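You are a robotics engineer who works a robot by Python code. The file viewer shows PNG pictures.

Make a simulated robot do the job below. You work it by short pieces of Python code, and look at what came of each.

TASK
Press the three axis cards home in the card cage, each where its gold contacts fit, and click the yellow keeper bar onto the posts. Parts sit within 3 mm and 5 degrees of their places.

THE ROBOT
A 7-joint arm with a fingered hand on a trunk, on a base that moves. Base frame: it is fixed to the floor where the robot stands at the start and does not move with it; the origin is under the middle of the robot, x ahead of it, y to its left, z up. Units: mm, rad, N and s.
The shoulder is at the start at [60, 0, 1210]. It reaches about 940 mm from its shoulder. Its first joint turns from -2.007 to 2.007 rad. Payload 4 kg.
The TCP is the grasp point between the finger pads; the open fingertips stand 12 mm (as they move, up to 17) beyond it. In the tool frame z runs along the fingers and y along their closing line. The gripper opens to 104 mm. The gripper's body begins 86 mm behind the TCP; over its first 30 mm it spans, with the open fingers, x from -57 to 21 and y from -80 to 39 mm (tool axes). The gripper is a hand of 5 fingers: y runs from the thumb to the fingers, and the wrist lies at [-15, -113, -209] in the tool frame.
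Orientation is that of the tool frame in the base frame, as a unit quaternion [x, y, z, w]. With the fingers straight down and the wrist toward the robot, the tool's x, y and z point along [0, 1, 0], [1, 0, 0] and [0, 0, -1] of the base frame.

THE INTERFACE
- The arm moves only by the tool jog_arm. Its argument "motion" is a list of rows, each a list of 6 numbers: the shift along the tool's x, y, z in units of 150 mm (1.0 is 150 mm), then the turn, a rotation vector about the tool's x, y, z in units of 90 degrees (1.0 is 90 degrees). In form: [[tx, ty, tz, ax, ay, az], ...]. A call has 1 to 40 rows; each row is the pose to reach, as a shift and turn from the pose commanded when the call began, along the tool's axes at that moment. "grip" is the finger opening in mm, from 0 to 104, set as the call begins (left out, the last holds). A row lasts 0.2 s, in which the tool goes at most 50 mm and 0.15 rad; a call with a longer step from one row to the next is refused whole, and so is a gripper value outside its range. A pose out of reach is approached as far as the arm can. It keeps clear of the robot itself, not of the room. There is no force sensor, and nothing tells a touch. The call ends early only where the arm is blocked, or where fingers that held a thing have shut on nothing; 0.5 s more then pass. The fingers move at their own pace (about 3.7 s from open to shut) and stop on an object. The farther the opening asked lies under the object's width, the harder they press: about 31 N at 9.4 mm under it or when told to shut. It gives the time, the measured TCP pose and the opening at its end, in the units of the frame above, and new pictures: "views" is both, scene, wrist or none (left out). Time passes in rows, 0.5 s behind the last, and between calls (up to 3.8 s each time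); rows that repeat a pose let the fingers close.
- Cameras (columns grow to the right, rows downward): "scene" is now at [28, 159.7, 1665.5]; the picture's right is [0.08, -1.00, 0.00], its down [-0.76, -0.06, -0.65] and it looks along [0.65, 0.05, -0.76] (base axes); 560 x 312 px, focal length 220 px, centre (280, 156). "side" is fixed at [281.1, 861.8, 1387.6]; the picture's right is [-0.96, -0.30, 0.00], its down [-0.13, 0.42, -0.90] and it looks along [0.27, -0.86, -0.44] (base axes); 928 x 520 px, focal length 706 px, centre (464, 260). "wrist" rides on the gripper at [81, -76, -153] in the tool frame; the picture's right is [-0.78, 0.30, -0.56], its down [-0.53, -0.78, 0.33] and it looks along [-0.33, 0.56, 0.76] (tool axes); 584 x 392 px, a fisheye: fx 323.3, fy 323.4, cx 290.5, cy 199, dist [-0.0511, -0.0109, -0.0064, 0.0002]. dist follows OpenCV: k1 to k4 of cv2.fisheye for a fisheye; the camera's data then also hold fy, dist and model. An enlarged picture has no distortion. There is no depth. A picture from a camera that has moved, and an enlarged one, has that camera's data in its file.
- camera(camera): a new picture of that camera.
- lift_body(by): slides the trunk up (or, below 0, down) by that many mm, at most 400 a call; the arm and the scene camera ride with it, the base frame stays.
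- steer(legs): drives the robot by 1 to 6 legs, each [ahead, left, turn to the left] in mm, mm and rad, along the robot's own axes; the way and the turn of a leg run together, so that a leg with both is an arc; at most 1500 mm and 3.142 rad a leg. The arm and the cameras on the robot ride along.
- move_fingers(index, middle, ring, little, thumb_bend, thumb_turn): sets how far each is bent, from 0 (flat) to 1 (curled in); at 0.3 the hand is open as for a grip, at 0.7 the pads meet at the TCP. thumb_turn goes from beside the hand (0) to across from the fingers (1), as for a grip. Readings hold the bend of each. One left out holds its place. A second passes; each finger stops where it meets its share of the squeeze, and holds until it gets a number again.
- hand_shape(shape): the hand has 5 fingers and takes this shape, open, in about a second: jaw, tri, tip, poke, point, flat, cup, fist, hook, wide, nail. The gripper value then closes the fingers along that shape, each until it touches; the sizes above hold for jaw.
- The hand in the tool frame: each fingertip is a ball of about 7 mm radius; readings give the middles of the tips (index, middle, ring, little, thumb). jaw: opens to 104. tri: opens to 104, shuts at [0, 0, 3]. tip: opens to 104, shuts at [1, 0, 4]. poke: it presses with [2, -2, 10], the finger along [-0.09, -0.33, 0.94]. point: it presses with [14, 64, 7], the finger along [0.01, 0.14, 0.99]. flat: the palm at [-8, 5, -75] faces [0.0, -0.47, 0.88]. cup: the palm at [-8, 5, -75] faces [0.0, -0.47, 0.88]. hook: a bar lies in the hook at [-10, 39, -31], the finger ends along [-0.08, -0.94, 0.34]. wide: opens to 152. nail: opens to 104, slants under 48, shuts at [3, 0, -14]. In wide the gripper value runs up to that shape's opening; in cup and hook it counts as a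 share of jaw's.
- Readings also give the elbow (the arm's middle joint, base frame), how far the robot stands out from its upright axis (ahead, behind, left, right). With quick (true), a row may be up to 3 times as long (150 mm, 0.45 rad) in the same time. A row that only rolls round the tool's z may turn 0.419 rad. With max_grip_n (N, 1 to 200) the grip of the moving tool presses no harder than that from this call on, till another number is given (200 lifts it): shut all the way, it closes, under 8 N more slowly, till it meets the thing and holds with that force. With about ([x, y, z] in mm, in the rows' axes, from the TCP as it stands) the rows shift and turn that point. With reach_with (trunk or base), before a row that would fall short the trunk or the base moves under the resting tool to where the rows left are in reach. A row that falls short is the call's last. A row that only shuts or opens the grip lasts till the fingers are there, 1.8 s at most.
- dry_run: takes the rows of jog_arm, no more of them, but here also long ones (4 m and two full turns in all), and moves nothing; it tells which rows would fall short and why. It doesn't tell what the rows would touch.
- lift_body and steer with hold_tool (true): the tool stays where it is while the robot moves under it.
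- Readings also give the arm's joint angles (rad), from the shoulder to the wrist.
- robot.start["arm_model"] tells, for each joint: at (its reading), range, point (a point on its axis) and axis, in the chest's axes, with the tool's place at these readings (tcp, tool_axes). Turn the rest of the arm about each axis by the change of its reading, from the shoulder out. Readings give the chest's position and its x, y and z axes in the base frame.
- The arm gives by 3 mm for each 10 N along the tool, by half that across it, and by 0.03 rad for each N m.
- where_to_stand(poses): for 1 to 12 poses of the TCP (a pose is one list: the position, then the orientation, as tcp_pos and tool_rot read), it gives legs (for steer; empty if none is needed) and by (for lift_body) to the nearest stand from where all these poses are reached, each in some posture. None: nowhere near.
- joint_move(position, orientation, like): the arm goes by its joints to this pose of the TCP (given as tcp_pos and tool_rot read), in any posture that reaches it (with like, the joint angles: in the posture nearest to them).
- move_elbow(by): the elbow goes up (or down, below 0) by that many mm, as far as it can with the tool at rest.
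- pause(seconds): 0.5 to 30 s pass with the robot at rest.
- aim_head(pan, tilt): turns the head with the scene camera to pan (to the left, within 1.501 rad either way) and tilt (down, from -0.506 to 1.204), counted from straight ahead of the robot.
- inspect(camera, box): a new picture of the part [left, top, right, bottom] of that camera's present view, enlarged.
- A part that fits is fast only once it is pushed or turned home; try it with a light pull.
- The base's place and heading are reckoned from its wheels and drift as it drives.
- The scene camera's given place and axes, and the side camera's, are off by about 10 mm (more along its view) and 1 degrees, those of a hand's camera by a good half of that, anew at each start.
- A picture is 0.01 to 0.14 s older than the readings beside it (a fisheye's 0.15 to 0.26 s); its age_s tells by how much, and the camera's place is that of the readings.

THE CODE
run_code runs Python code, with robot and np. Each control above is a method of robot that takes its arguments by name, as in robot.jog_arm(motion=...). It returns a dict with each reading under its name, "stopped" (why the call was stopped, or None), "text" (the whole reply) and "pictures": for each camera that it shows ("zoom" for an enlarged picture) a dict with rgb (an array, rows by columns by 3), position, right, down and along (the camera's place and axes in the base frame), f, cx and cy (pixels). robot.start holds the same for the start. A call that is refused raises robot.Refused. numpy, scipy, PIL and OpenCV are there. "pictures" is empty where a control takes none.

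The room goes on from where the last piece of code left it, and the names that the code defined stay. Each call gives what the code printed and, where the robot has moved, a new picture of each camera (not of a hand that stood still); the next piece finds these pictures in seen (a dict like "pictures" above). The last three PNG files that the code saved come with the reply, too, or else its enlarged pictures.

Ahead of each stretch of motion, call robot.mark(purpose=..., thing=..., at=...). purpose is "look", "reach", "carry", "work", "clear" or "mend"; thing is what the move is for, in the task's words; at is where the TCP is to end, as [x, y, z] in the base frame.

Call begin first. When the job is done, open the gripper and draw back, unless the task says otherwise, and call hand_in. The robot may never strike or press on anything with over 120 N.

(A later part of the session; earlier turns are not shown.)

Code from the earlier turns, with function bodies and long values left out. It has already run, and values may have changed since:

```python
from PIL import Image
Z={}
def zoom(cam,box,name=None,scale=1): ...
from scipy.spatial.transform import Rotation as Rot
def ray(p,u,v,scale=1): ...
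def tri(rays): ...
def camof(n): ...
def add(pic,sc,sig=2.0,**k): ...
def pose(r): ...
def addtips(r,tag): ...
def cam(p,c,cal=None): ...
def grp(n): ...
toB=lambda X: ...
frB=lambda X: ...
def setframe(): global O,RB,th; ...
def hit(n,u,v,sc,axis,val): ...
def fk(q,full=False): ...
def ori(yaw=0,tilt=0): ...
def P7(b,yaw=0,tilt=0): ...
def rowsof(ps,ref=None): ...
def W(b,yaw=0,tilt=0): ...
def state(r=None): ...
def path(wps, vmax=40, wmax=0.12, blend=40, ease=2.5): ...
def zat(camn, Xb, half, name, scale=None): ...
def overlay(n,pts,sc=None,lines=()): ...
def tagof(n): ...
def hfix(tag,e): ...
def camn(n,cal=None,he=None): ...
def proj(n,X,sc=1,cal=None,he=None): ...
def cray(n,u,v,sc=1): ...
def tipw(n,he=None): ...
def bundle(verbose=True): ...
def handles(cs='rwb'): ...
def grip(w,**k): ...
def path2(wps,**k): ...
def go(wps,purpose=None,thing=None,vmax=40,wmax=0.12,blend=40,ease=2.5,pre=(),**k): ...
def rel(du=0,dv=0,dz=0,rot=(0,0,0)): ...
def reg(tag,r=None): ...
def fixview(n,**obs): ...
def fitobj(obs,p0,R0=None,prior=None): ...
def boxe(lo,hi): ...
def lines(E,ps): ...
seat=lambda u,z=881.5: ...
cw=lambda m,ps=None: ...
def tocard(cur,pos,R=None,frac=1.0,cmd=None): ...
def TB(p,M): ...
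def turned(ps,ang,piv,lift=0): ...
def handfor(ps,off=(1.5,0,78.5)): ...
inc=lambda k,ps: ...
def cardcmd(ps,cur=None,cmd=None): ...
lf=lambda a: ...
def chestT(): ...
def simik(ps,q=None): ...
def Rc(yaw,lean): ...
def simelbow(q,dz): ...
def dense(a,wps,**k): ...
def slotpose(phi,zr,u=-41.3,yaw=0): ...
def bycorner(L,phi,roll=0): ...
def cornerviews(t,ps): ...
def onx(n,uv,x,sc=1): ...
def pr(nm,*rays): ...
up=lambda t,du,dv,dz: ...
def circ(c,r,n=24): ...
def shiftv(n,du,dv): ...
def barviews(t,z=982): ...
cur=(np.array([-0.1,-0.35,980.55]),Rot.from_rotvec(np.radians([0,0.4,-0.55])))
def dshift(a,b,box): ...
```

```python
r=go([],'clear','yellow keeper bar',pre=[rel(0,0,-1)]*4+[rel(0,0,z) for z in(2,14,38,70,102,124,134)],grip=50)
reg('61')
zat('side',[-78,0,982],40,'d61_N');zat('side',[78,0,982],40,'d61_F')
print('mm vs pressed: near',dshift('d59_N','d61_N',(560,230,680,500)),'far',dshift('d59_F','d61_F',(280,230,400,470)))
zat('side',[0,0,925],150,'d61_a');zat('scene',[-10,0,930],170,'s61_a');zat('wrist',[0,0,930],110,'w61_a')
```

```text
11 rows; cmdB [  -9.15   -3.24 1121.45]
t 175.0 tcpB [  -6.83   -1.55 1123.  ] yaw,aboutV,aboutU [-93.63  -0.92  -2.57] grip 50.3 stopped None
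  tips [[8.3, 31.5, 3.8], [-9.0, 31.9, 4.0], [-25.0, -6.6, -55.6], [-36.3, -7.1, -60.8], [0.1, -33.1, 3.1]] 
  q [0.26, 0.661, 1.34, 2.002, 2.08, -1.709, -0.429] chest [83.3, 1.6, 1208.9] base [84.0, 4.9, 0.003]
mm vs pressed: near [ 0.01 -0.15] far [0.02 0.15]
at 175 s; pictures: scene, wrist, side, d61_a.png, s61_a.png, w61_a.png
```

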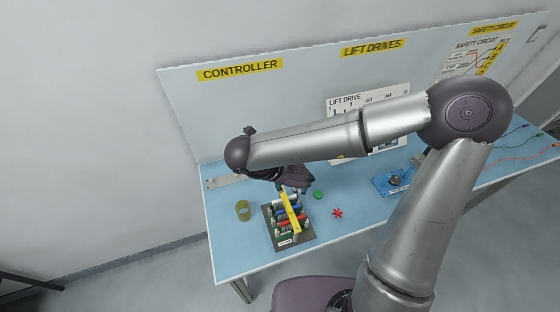

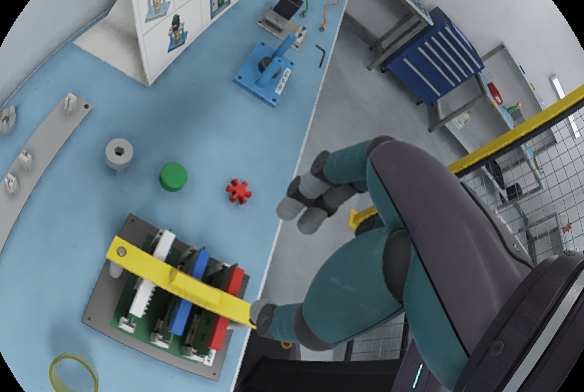

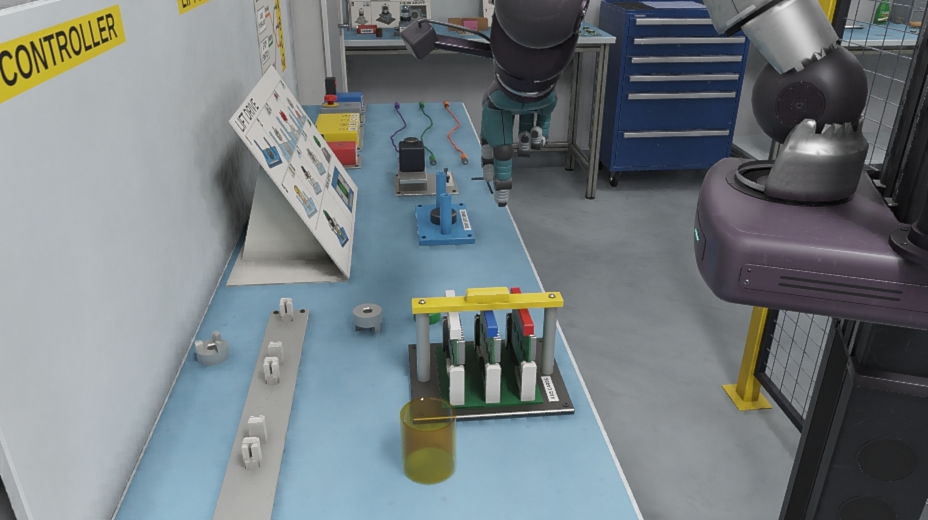

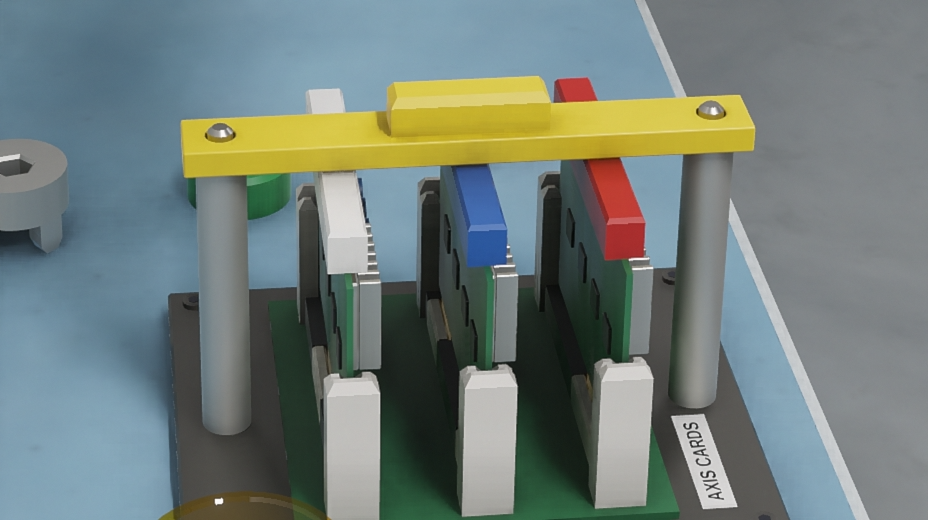

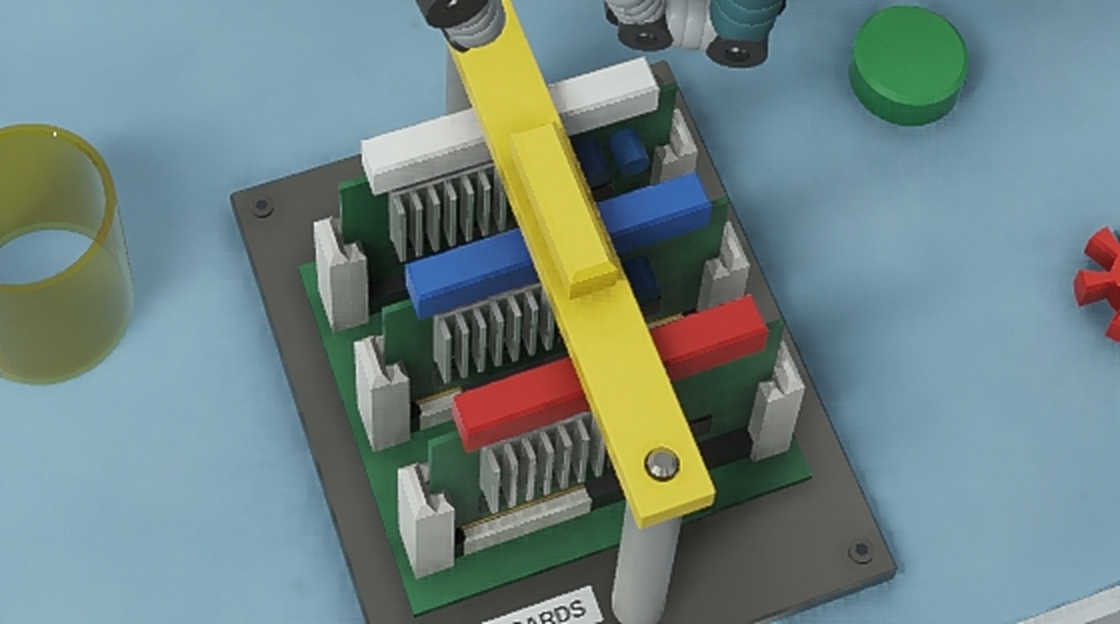

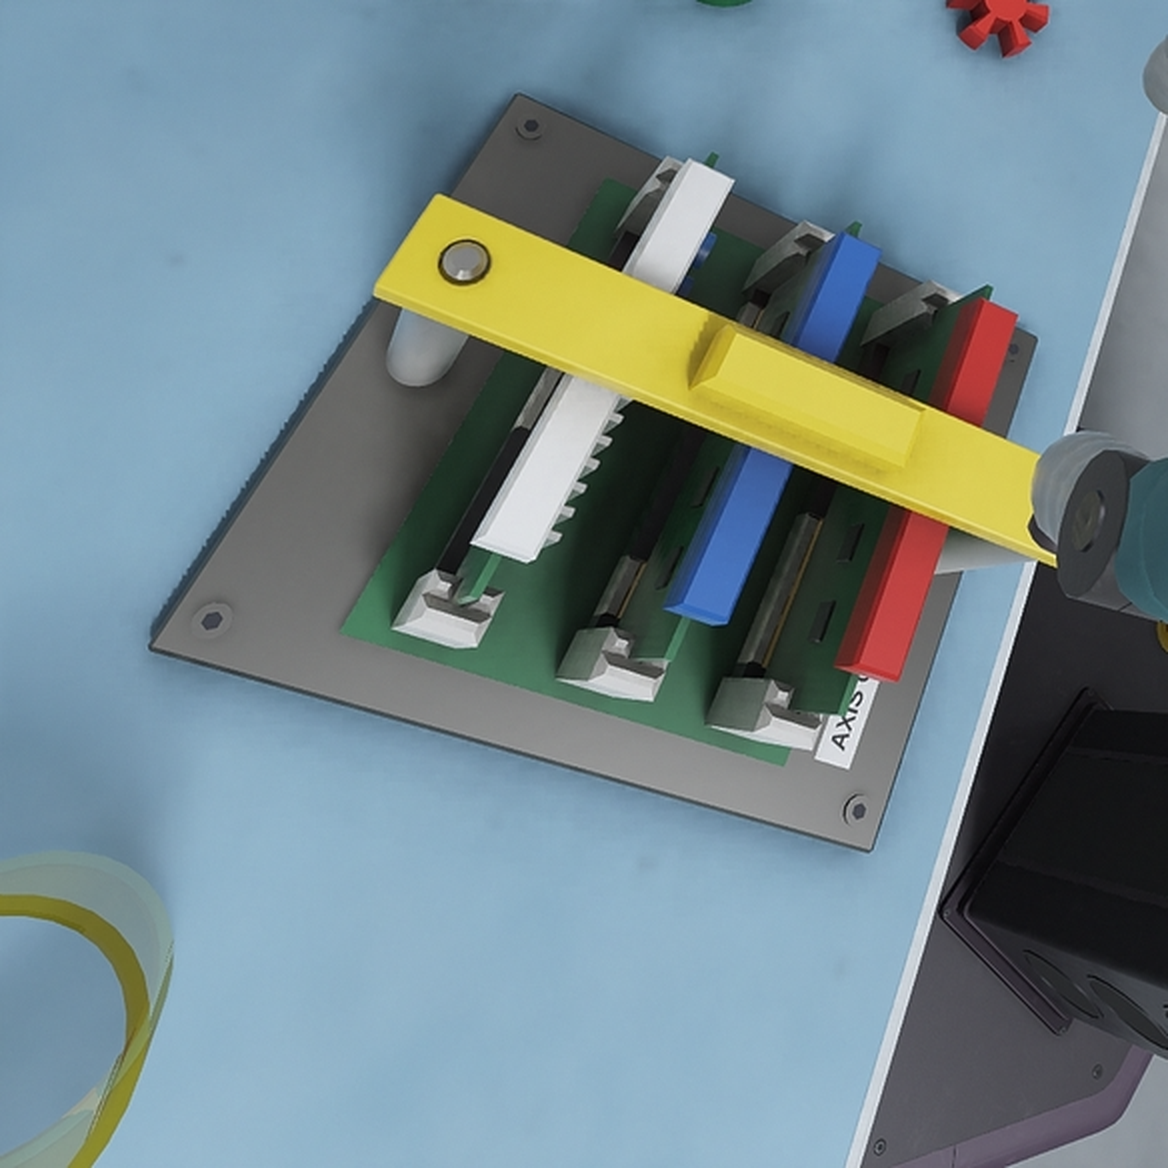

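```python
zat('wrist',[78,0,976],25,'w61_F');zat('scene',[-78,0,976],30,'s61_N')
now=robot.camera(camera='side')['pictures']['side']['rgb']
st=robot.start['pictures'].get('side')
print(list(robot.start['pictures']))
if st is not None: Image.fromarray(np.vstack([st['rgb'],now])).save('cmp.png')
```

```text
['scene', 'wrist', 'side']
at 175 s; pictures: w61_F.png, s61_N.png, cmp.png
```

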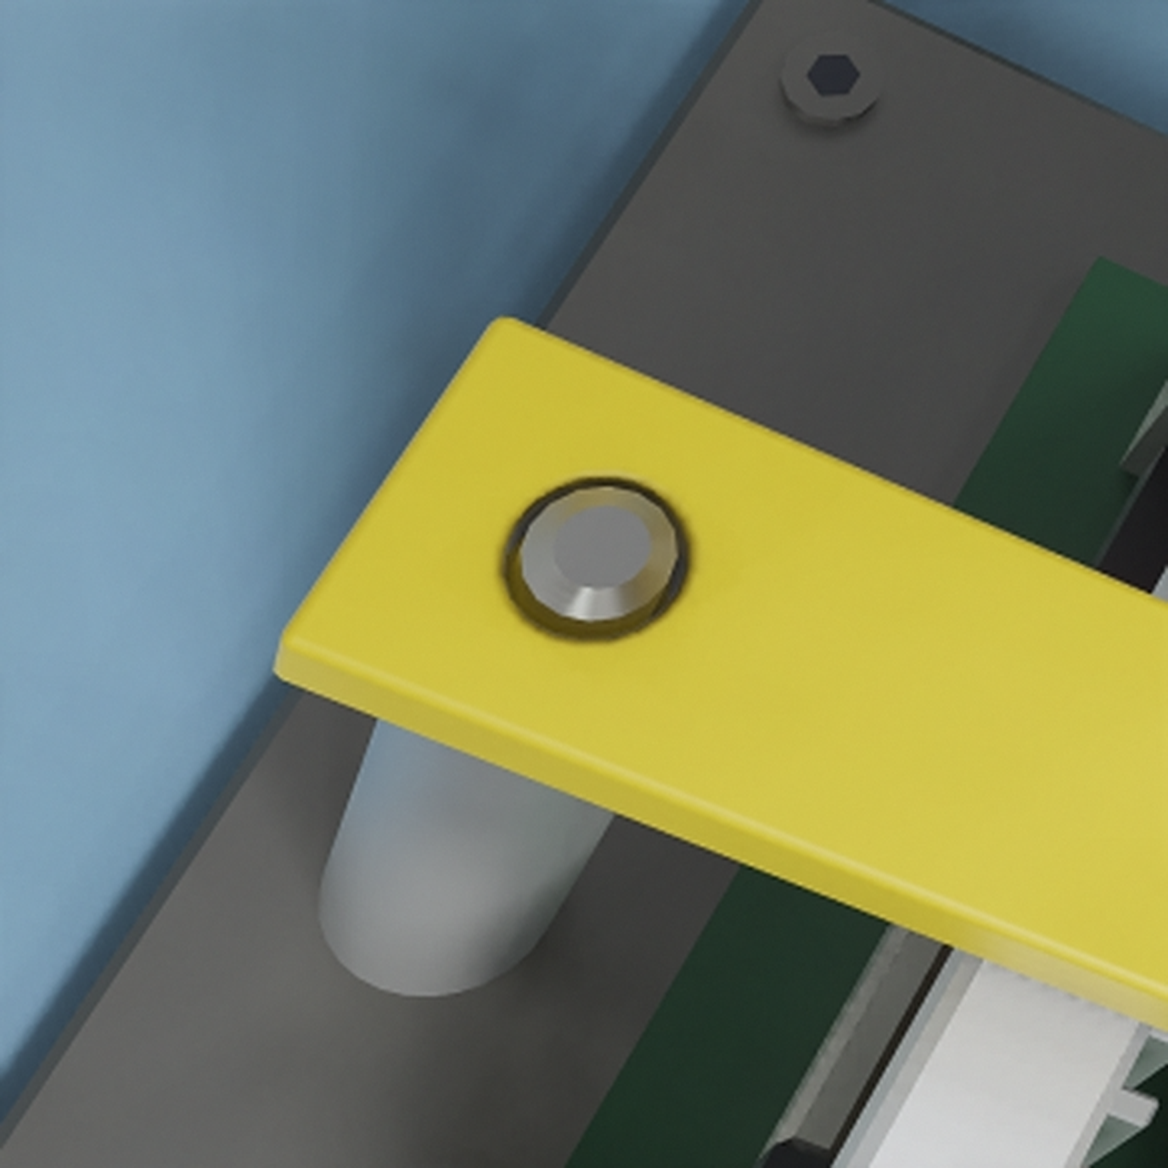

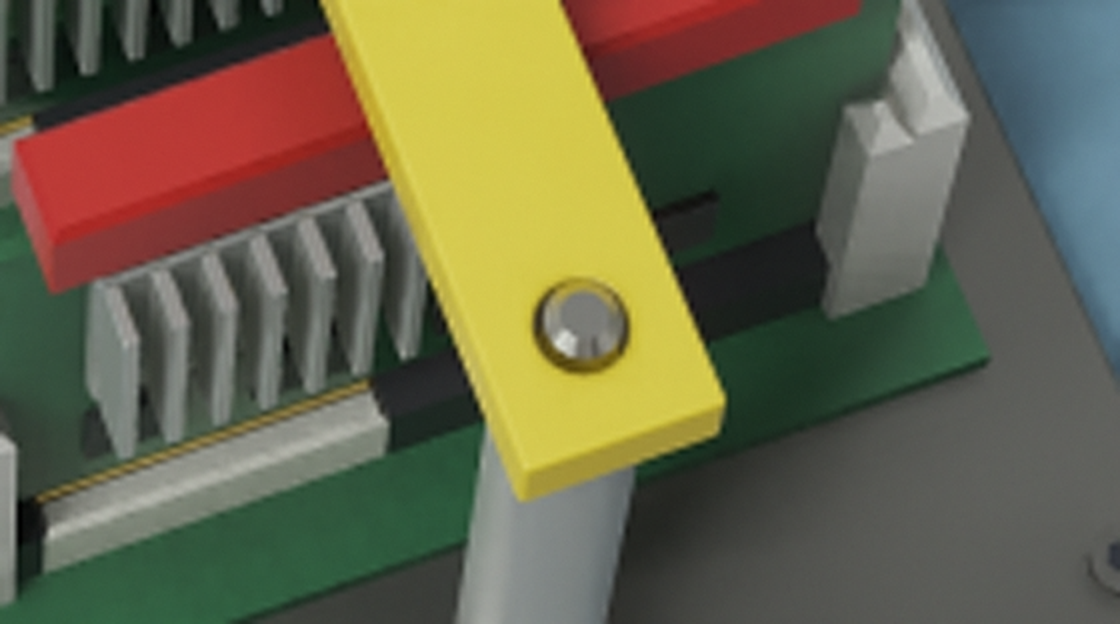

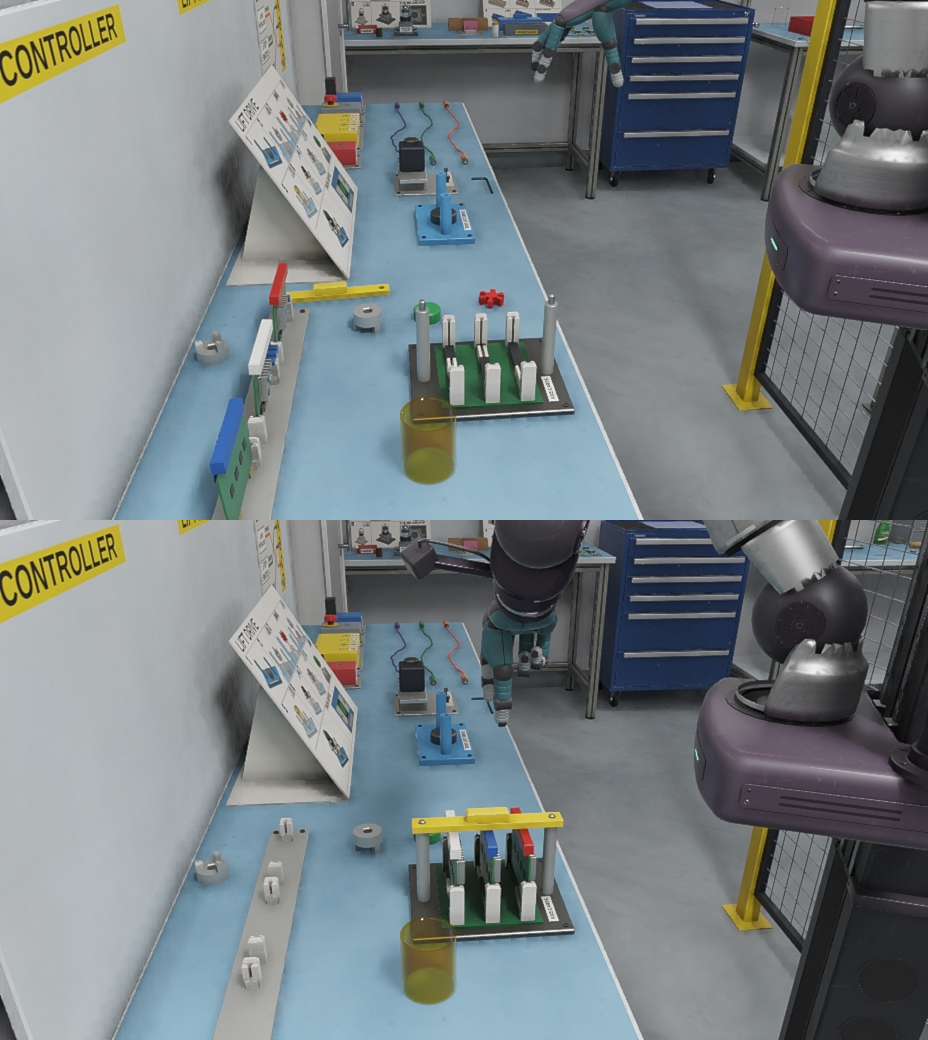

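Request:
hand_in()

```text
Handed in.
```

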